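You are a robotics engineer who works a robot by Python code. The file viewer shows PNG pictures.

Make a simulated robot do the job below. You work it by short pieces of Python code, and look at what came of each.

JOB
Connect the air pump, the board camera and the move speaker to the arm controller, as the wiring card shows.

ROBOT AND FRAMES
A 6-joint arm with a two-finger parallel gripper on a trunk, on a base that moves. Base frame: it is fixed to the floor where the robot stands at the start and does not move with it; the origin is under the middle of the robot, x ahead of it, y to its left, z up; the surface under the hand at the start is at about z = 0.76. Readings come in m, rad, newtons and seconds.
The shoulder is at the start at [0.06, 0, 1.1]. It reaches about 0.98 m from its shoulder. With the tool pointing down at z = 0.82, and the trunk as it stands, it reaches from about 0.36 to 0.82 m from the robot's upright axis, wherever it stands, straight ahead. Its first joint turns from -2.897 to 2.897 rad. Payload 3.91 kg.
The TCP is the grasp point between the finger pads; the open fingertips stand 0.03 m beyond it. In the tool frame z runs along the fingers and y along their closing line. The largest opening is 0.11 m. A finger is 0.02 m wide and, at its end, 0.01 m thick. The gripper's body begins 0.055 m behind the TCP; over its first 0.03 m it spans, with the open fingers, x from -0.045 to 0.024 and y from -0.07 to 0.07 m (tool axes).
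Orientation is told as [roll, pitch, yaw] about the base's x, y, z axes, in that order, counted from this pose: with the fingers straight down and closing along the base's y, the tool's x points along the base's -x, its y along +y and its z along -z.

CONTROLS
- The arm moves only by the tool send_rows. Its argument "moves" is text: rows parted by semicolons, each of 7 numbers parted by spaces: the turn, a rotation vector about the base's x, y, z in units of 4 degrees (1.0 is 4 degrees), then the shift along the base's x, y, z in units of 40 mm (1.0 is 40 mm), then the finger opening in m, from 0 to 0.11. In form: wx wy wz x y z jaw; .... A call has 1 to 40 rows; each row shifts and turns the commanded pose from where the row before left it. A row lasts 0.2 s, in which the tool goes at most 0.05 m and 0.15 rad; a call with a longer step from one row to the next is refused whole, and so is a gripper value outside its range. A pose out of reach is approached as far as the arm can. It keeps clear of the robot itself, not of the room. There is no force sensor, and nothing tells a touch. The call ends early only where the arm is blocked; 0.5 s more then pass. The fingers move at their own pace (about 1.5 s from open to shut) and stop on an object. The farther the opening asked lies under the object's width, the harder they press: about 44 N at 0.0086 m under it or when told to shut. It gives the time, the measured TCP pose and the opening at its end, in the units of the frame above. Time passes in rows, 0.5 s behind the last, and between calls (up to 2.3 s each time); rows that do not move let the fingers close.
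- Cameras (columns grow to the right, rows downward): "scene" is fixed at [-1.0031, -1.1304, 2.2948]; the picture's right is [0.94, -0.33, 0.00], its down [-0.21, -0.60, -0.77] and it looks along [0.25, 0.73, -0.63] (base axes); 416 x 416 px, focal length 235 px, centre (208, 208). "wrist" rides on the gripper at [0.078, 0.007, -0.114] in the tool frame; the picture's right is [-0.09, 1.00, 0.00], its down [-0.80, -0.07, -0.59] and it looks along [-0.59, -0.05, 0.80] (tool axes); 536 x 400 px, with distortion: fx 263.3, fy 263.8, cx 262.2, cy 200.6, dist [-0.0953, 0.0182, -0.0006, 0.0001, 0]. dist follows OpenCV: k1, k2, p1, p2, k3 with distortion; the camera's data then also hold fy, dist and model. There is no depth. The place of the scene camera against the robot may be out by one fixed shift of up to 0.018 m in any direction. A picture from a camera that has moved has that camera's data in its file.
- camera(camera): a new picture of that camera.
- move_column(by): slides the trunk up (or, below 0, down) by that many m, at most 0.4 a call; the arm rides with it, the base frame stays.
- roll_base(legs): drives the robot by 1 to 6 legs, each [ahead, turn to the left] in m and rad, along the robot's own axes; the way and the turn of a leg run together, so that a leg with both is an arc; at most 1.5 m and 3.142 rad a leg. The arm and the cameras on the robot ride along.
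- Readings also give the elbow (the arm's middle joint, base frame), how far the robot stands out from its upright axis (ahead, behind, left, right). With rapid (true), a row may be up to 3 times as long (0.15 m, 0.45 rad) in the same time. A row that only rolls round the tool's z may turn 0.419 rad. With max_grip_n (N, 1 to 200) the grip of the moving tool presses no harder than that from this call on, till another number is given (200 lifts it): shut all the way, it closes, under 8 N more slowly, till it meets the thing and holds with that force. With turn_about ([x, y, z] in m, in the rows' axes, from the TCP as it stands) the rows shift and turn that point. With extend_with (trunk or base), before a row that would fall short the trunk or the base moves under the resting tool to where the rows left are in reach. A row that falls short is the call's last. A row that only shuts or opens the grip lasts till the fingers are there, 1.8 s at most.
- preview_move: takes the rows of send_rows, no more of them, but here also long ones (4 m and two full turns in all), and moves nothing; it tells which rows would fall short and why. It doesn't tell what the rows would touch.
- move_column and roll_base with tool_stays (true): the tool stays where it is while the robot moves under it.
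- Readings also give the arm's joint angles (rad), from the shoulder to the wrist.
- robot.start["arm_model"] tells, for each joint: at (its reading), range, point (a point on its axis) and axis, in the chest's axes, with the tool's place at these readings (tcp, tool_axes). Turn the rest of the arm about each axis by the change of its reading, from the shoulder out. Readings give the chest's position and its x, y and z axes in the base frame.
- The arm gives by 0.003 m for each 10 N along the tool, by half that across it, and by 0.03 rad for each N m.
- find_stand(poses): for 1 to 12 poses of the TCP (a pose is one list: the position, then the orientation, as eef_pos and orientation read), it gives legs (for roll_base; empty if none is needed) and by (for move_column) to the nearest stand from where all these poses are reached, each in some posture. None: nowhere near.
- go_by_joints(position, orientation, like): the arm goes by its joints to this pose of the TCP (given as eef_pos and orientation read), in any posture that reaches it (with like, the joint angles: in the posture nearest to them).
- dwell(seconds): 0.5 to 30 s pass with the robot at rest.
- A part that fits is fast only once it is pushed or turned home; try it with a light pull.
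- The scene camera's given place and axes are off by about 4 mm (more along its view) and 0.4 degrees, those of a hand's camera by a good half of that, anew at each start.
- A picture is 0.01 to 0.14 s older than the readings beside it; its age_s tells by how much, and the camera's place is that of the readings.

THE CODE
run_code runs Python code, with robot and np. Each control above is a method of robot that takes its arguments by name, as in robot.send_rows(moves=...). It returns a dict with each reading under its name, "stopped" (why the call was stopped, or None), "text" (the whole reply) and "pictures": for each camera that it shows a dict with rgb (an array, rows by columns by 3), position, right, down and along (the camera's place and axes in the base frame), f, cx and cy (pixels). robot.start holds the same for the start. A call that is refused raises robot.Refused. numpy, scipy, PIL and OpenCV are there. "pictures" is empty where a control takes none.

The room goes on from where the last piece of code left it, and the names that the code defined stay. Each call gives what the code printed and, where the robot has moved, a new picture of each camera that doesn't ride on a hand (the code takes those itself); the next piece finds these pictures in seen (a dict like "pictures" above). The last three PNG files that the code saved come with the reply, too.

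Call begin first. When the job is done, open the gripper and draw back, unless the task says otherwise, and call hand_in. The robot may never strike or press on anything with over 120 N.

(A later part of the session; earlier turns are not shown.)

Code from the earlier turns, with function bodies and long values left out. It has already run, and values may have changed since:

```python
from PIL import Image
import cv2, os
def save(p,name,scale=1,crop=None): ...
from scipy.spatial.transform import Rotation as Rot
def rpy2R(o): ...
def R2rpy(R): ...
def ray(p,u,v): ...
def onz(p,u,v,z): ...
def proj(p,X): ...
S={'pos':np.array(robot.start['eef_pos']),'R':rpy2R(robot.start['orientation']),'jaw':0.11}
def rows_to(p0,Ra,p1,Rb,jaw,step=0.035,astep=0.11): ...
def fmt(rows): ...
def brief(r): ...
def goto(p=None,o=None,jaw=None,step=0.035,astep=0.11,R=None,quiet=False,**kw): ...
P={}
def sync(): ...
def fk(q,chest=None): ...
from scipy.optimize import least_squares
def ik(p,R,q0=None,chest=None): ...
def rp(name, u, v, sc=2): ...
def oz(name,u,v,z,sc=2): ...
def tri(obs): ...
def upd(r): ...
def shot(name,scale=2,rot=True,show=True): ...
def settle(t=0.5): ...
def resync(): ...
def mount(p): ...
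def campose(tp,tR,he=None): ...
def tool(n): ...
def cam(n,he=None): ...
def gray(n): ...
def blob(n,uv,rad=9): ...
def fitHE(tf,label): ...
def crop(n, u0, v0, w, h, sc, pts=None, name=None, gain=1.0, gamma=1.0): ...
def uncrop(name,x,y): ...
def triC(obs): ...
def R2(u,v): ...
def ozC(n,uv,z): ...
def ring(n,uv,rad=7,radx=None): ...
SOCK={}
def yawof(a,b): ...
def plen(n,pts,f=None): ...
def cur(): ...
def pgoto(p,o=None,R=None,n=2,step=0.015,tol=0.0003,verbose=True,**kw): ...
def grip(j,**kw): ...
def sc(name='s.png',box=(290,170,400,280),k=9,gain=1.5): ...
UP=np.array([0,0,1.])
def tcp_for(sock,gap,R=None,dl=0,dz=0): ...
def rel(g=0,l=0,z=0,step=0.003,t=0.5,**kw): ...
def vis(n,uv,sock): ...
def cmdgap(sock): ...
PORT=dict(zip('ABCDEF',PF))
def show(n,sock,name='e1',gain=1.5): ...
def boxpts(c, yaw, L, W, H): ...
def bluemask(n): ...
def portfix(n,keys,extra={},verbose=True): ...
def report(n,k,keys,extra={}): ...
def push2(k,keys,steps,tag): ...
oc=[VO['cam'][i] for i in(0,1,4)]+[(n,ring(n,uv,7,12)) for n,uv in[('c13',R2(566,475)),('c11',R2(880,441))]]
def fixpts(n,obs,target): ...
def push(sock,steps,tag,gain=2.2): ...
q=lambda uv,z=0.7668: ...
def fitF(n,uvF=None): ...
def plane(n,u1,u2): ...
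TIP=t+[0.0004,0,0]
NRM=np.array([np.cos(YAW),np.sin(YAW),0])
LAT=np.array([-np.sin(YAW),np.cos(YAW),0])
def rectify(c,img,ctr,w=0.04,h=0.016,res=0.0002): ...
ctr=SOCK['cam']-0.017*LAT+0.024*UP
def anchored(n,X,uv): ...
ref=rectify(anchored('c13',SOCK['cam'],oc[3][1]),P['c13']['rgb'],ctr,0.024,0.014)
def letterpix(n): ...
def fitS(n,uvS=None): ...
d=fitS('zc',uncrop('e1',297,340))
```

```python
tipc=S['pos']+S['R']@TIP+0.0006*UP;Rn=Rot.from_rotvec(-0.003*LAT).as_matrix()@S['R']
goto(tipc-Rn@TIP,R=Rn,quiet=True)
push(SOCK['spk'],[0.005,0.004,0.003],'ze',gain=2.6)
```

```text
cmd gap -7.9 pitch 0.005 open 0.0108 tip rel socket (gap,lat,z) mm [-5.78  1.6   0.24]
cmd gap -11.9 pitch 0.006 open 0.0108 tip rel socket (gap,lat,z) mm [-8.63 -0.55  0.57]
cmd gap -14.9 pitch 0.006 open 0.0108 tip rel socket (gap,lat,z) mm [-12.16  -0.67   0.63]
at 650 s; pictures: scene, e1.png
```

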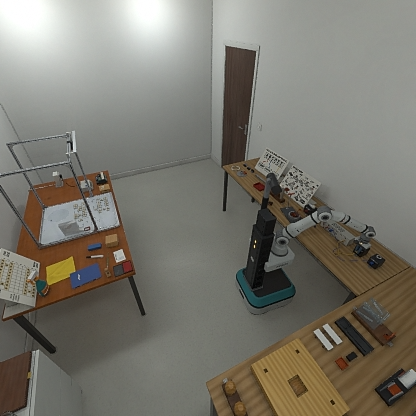

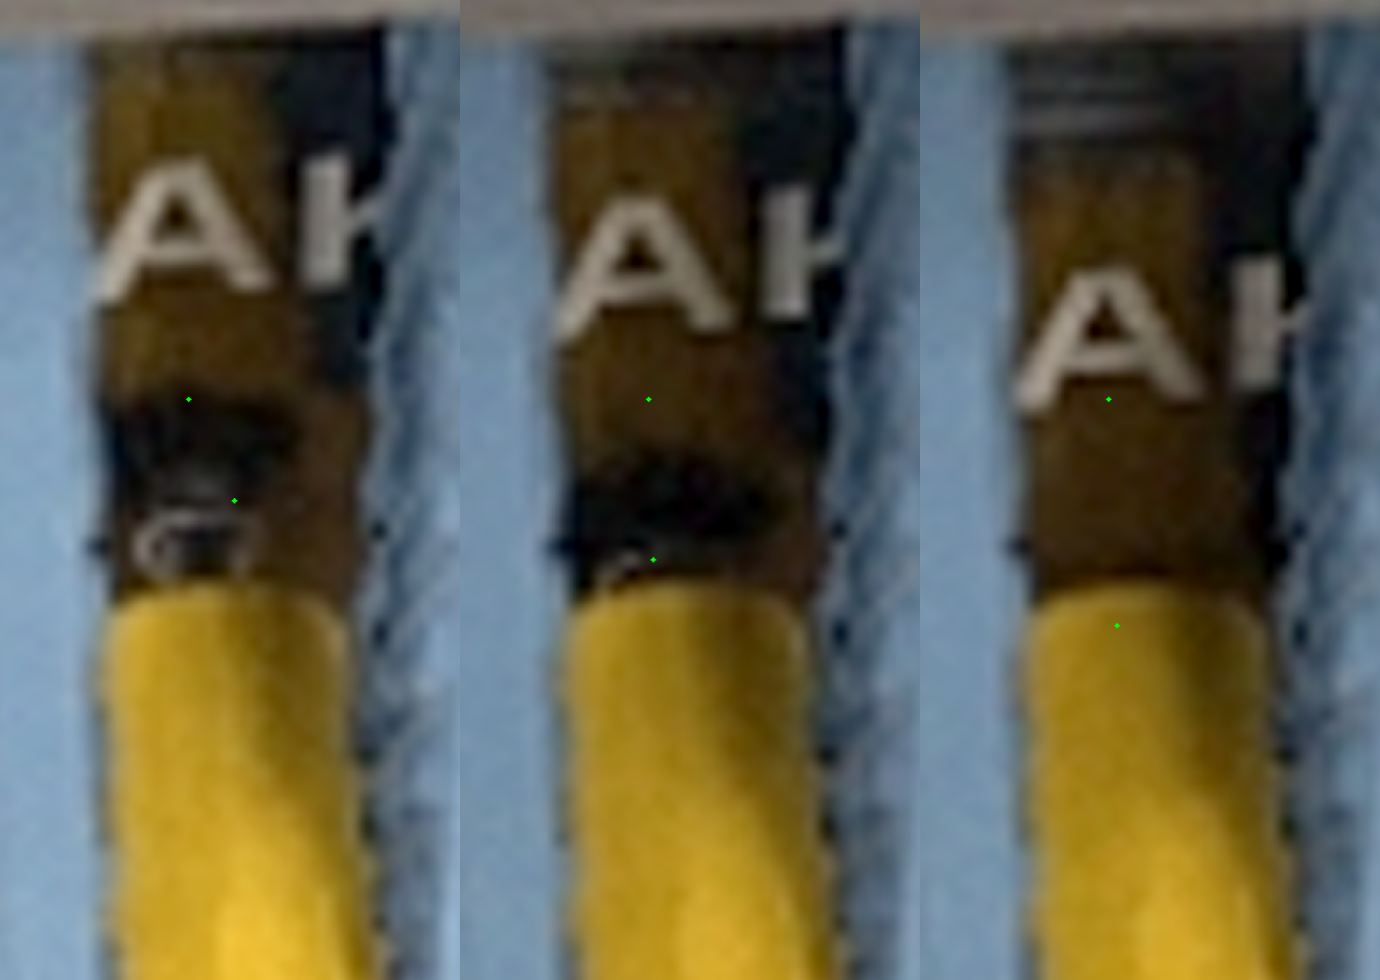

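```python
push(SOCK['spk'],[0.002,0.0015,0.0015],'zf',gain=2.6)
```

```text
cmd gap -16.9 pitch 0.009 open 0.0108 tip rel socket (gap,lat,z) mm [-13.34  -0.6    0.02]
cmd gap -18.4 pitch 0.012 open 0.0108 tip rel socket (gap,lat,z) mm [-13.09  -0.11  -0.09]
cmd gap -19.9 pitch 0.015 open 0.0108 tip rel socket (gap,lat,z) mm [-13.84   0.48  -0.37]
at 654 s; pictures: scene, e1.png
```

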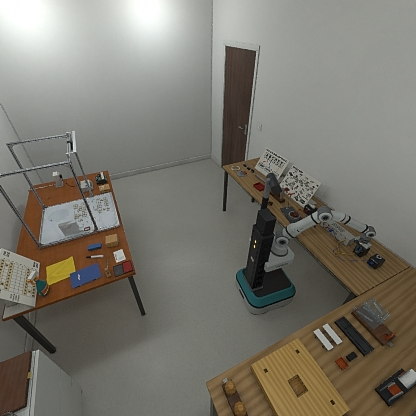

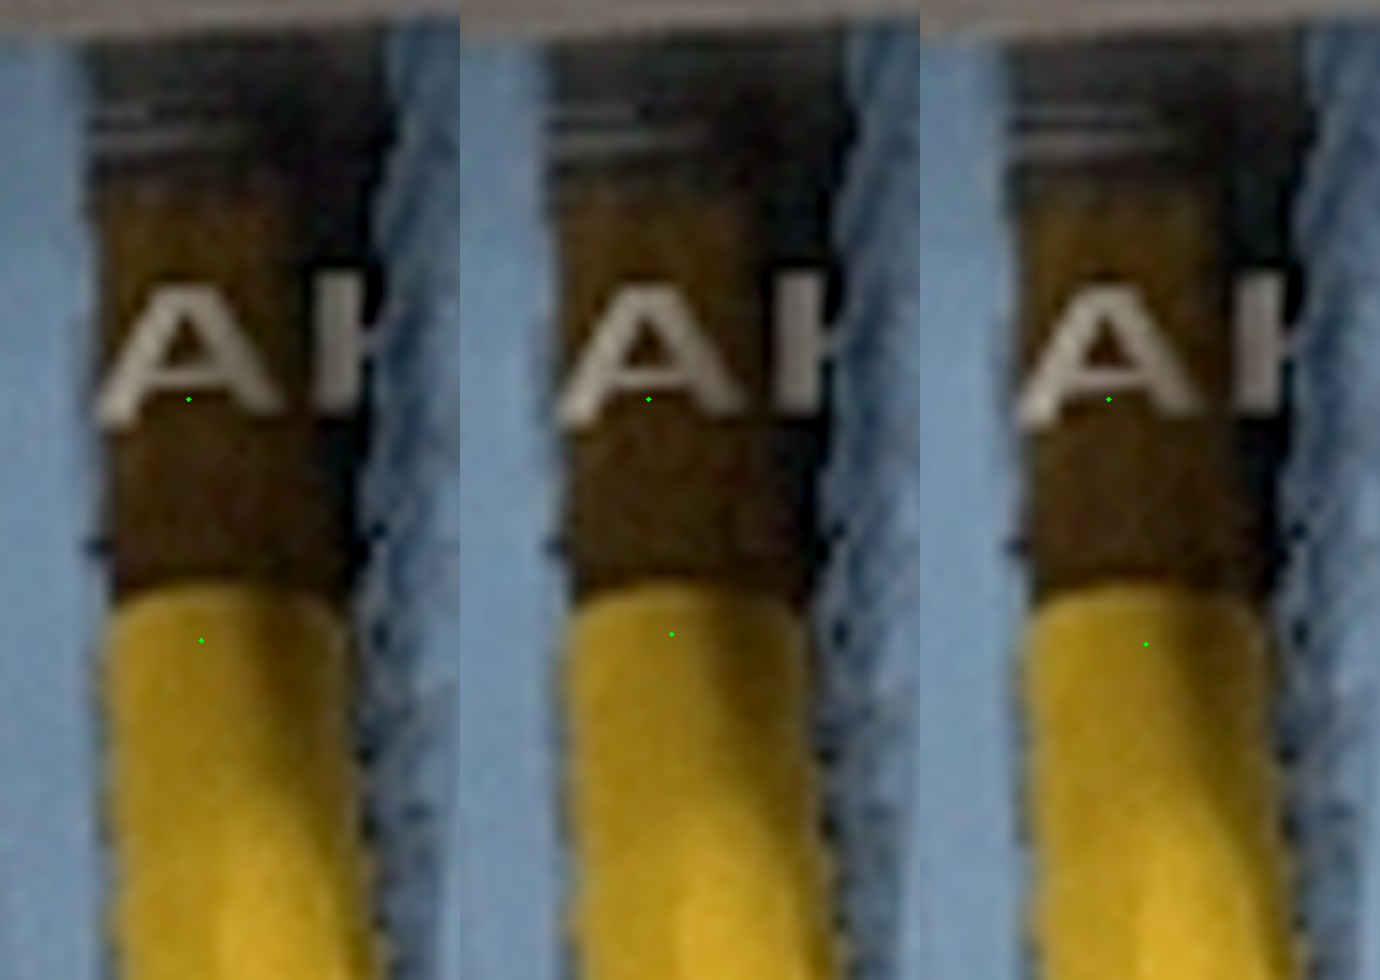

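```python
push(SOCK['spk'],[-0.006,-0.002,0.004],'zg',gain=2.6)
rel(-0.002,step=0.001)
grip(0.03)
goto(S['pos']+[0,0,0.06]-0.003*NRM,step=0.008,quiet=True);settle();shot('z6')
goto([0.55,-0.32,0.96],step=0.02,quiet=True,jaw=0.11)
r=robot.move_column(by=0.10,tool_stays=True);upd(r);settle();S['pos'],S['R']=cur()
```

```text
cmd gap -13.9 pitch -0.002 open 0.0108 tip rel socket (gap,lat,z) mm [-13.22  -0.35   0.47]
cmd gap -11.9 pitch -0.005 open 0.0108 tip rel socket (gap,lat,z) mm [-13.09  -0.2    0.69]
cmd gap -15.9 pitch 0.004 open 0.0108 tip rel socket (gap,lat,z) mm [-12.84  -0.61   0.38]
opening 0.0299
at 667 s; pictures: scene, e1.png, z6.png
```

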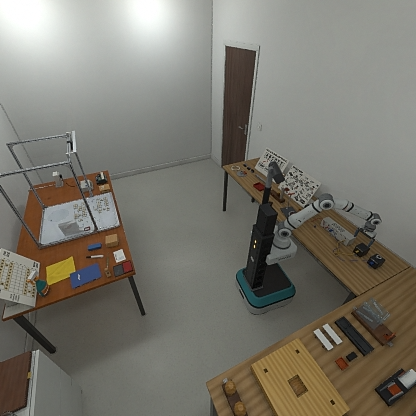

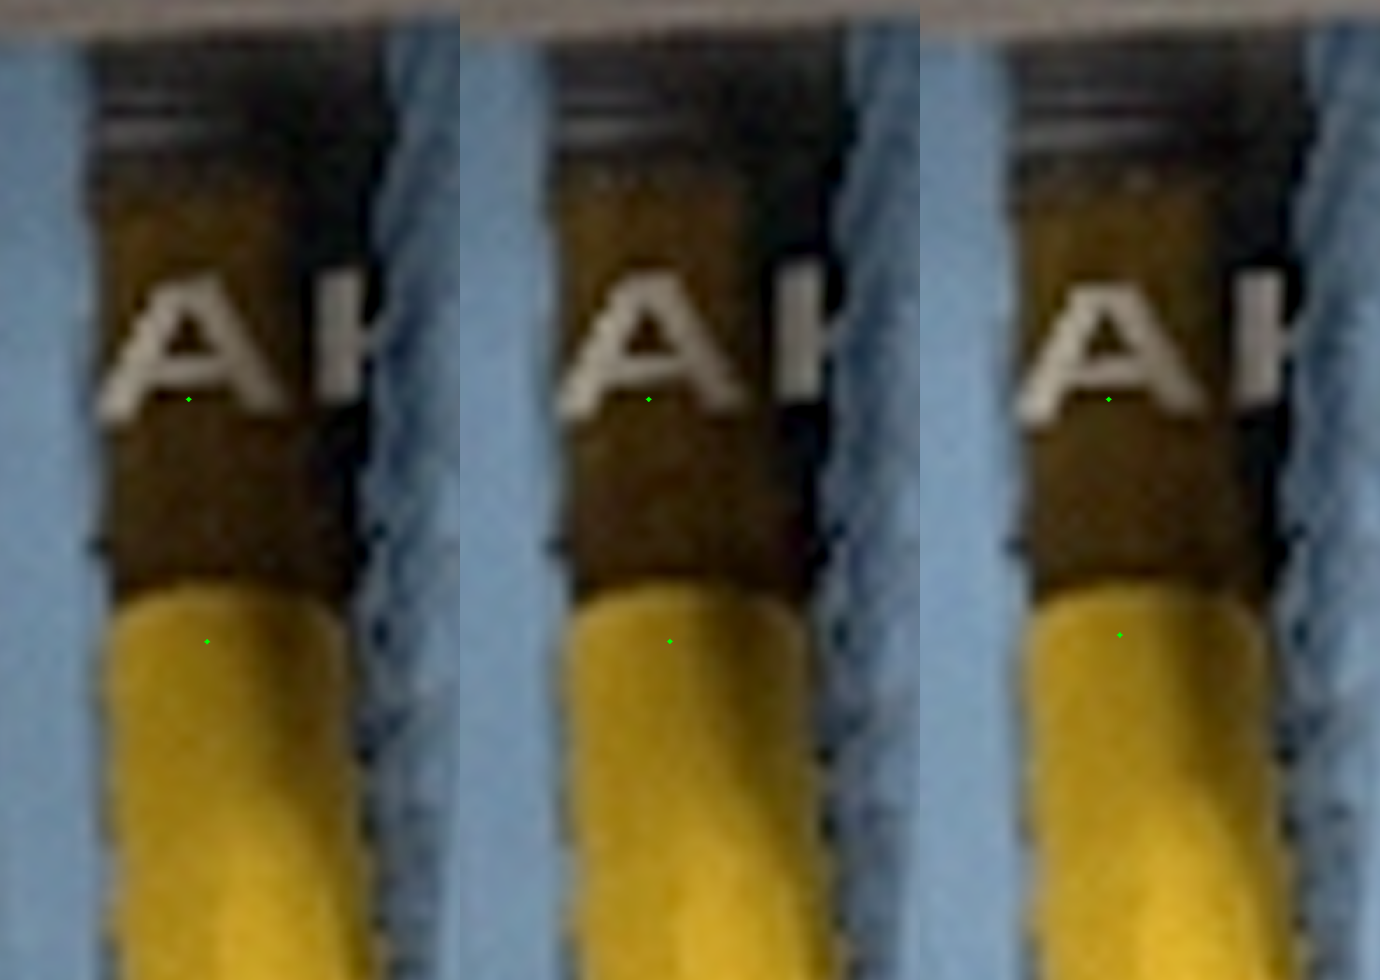

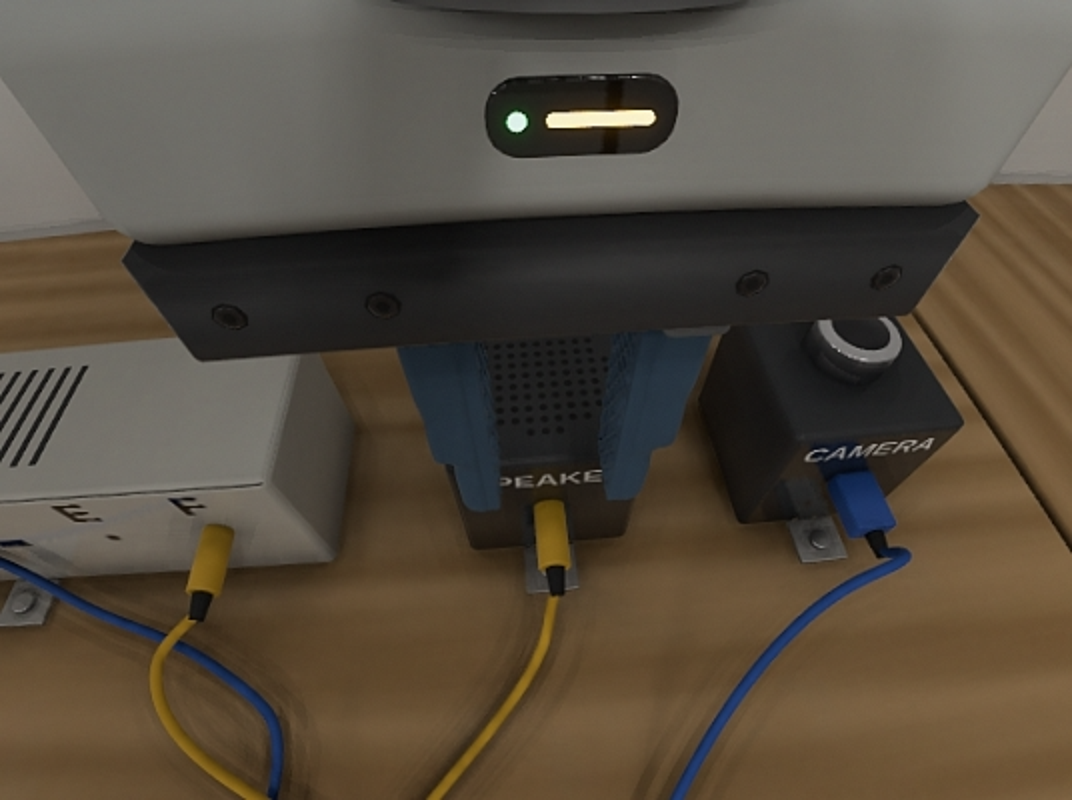

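```python
ims=[]
goto([0.57,-0.40,0.96],[0,0,-1.47],step=0.025,quiet=True)
for k,X in [('cam',SOCK['cam']),('spk',SOCK['spk']),('F',PORT['F']),('C',PORT['C']),('B',PORT['B']),('pump',SOCK['pump'])]:
    p=X-0.002*NRM-0.025*LAT;p[2]=0.925 if k!='pump' else 0.93
    if k=='pump':
        goto([0.53,0.12,0.96],[0,0,1.67],step=0.025,quiet=True);p=X-0.016*NRM-0.01*LAT;p[2]=0.93
    goto(p,step=0.025,quiet=True);settle();n='fin'+k;shot(n,show=False)
    im=crop(n,*proj(cam(n),X-0.012*NRM)[0],70,56,6,None,gain=2.0);cv2.putText(im,k,(8,28),0,1,(255,255,255),2);ims.append(im)
Image.fromarray(np.vstack([np.hstack(ims[:3]),np.hstack(ims[3:])])).save('e1.png')
```

```text
at 688 s; pictures: scene, e1.png
```

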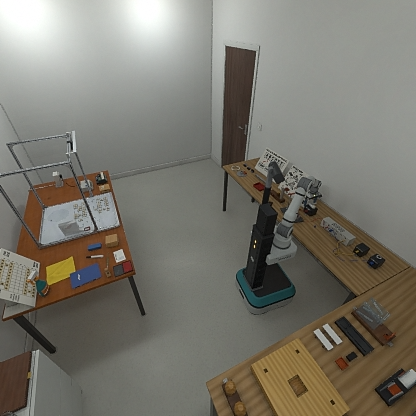

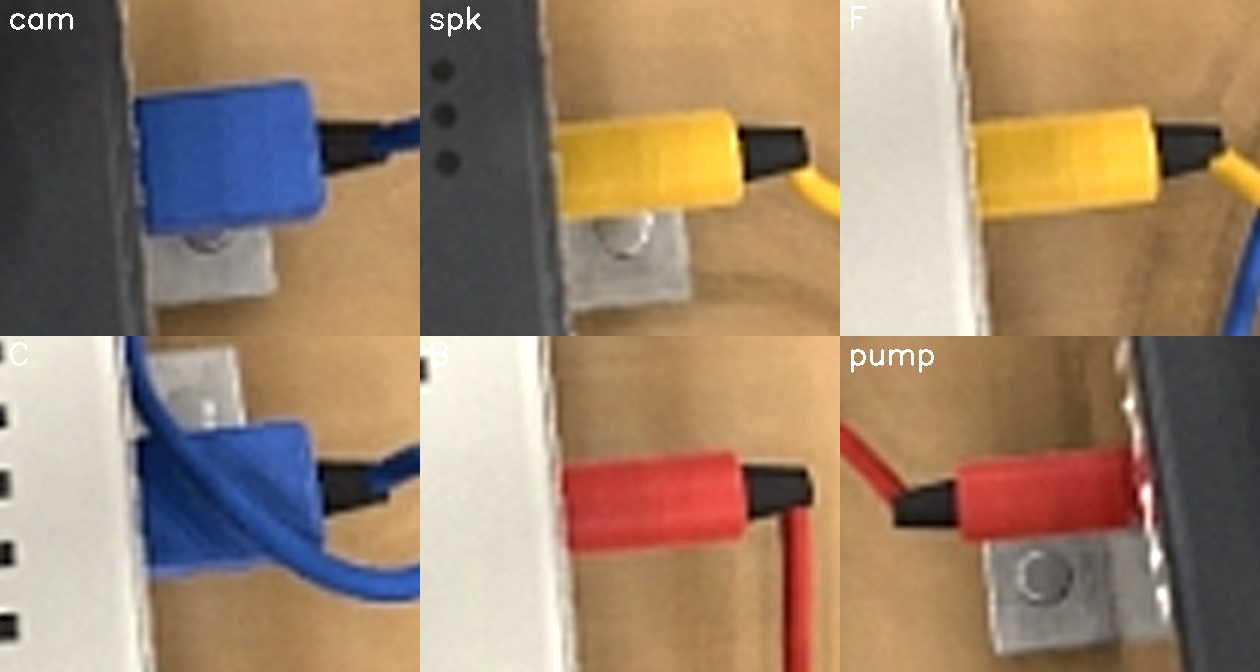

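```python
goto([0.50,0.15,1.05],[0,0,1.2],step=0.025,quiet=True)
goto([0.48,0.10,1.08],[0,0,0.1],step=0.025,quiet=True);settle();shot('end1')
goto([0.50,-0.13,1.15],[0,-0.15,0.1],step=0.025,quiet=True);settle(2);shot('end2')
save(P['a8']['rgb'][::-1,::-1],'card.png',5,(165,175,335,340))
print(S['last']['text'])
```

```text
time: 697.1
eef_pos: [0.4972, -0.1291, 1.1475]
orientation: [0.006, -0.149, 0.097]
opening: 0.1102
joint angles: [0.316, 0.051, 0.0, 1.552, 0.065, 1.405, -0.421]
elbow: [0.1151, -0.0176, 1.3239]
trunk travel left (down, up): [-0.355, 0.255]
robot x, y, heading: [0.0024, -0.004, 0.001]
stands out: [0.535, 0.26, 0.263, 0.263]
chest position: [-0.0002, -0.0005, 0.9285]
chest axes: [[1.0, 0.0, -0.0001], [0.0, 1.0, 0.0], [0.0001, 0.0, 1.0]]
at 697 s; pictures: scene, end1.png, end2.png, card.png
```

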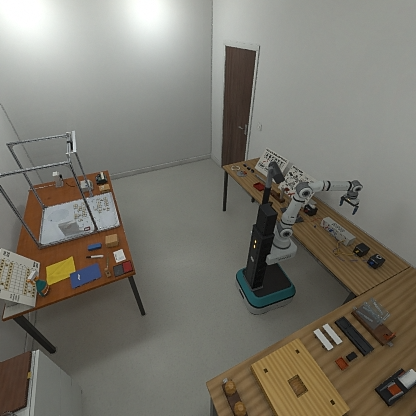

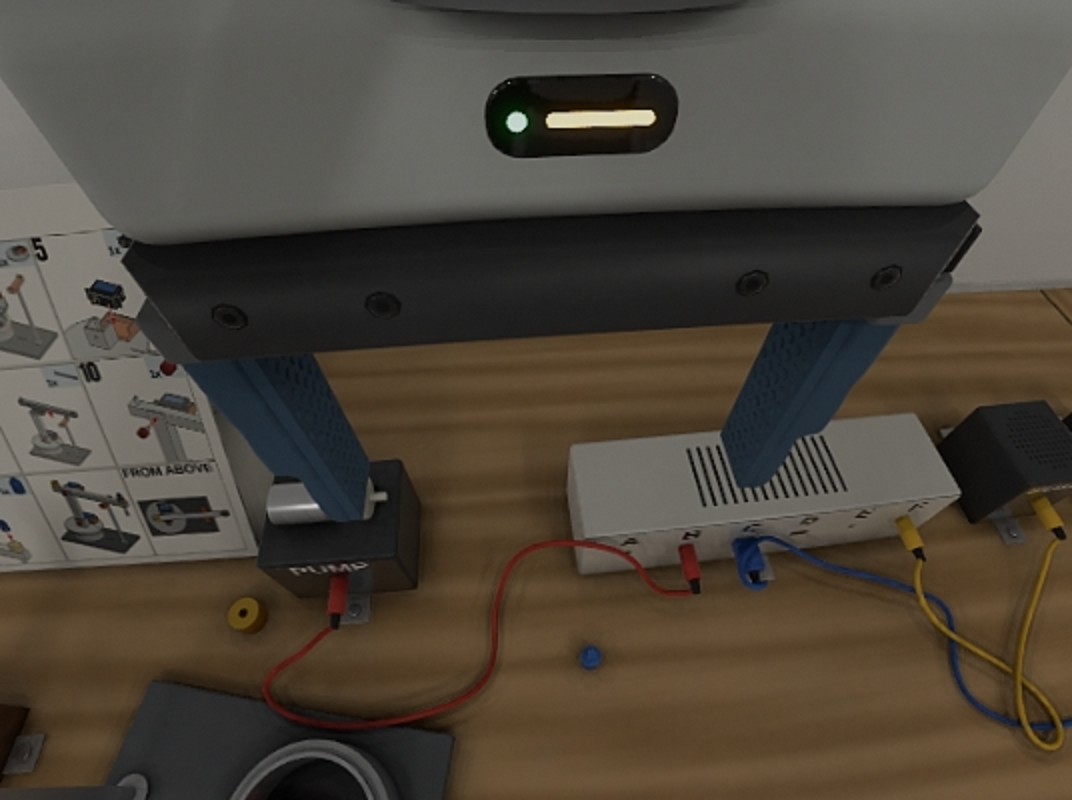

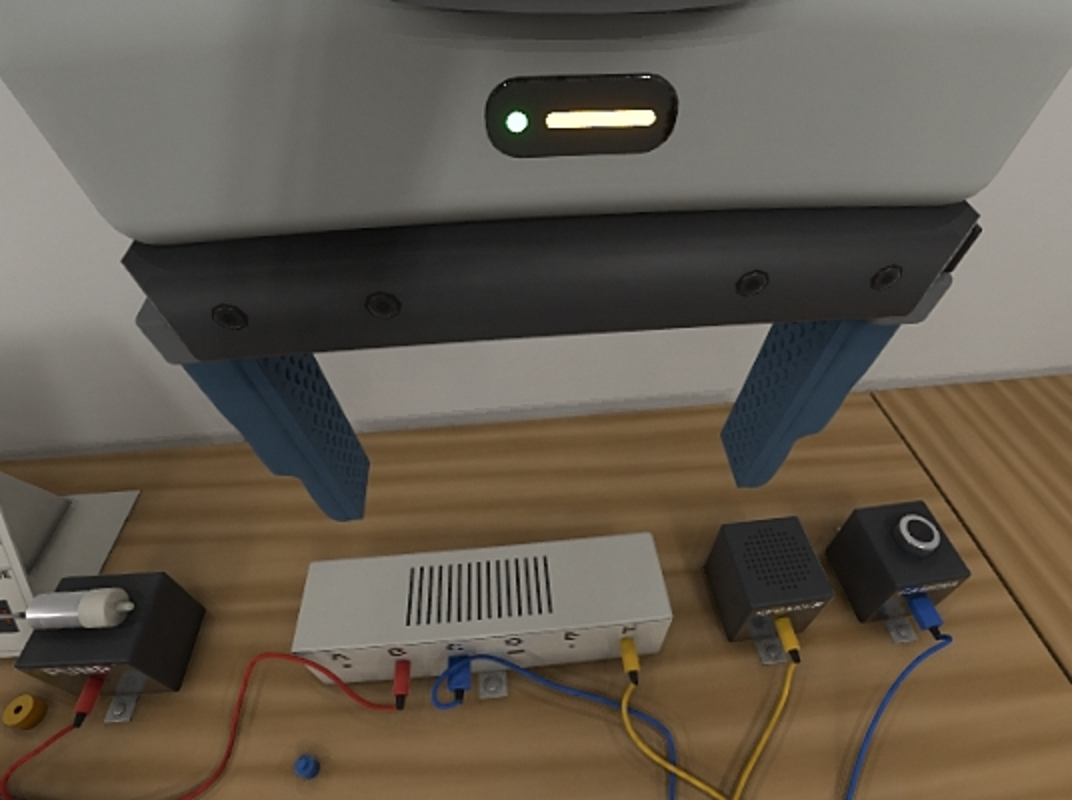

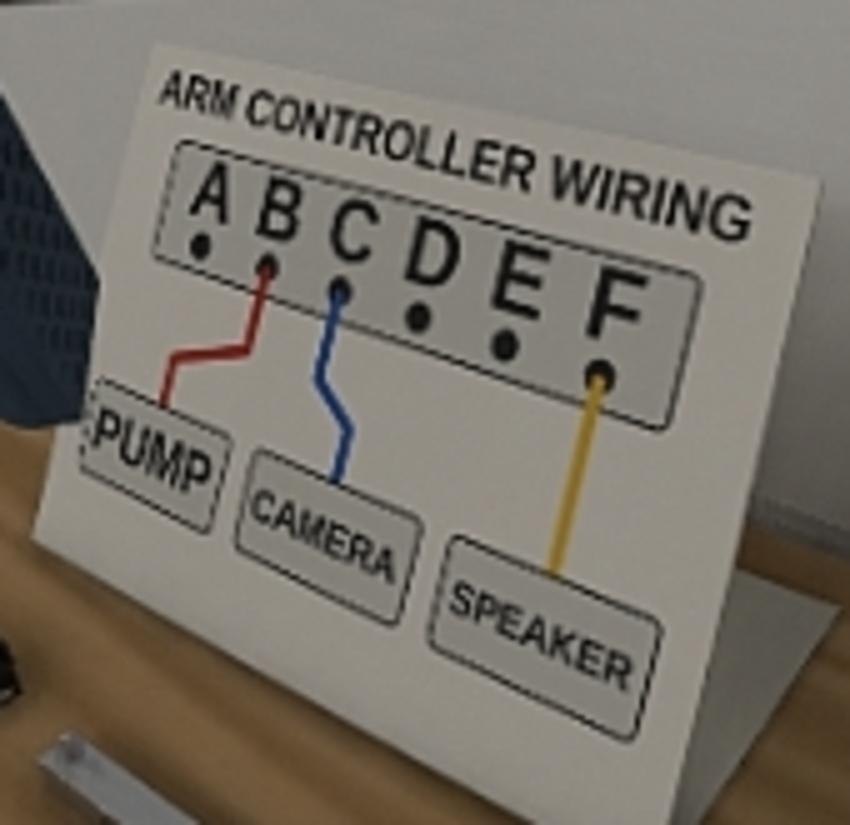

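Request:
hand_in()

```text
Handed in.
```

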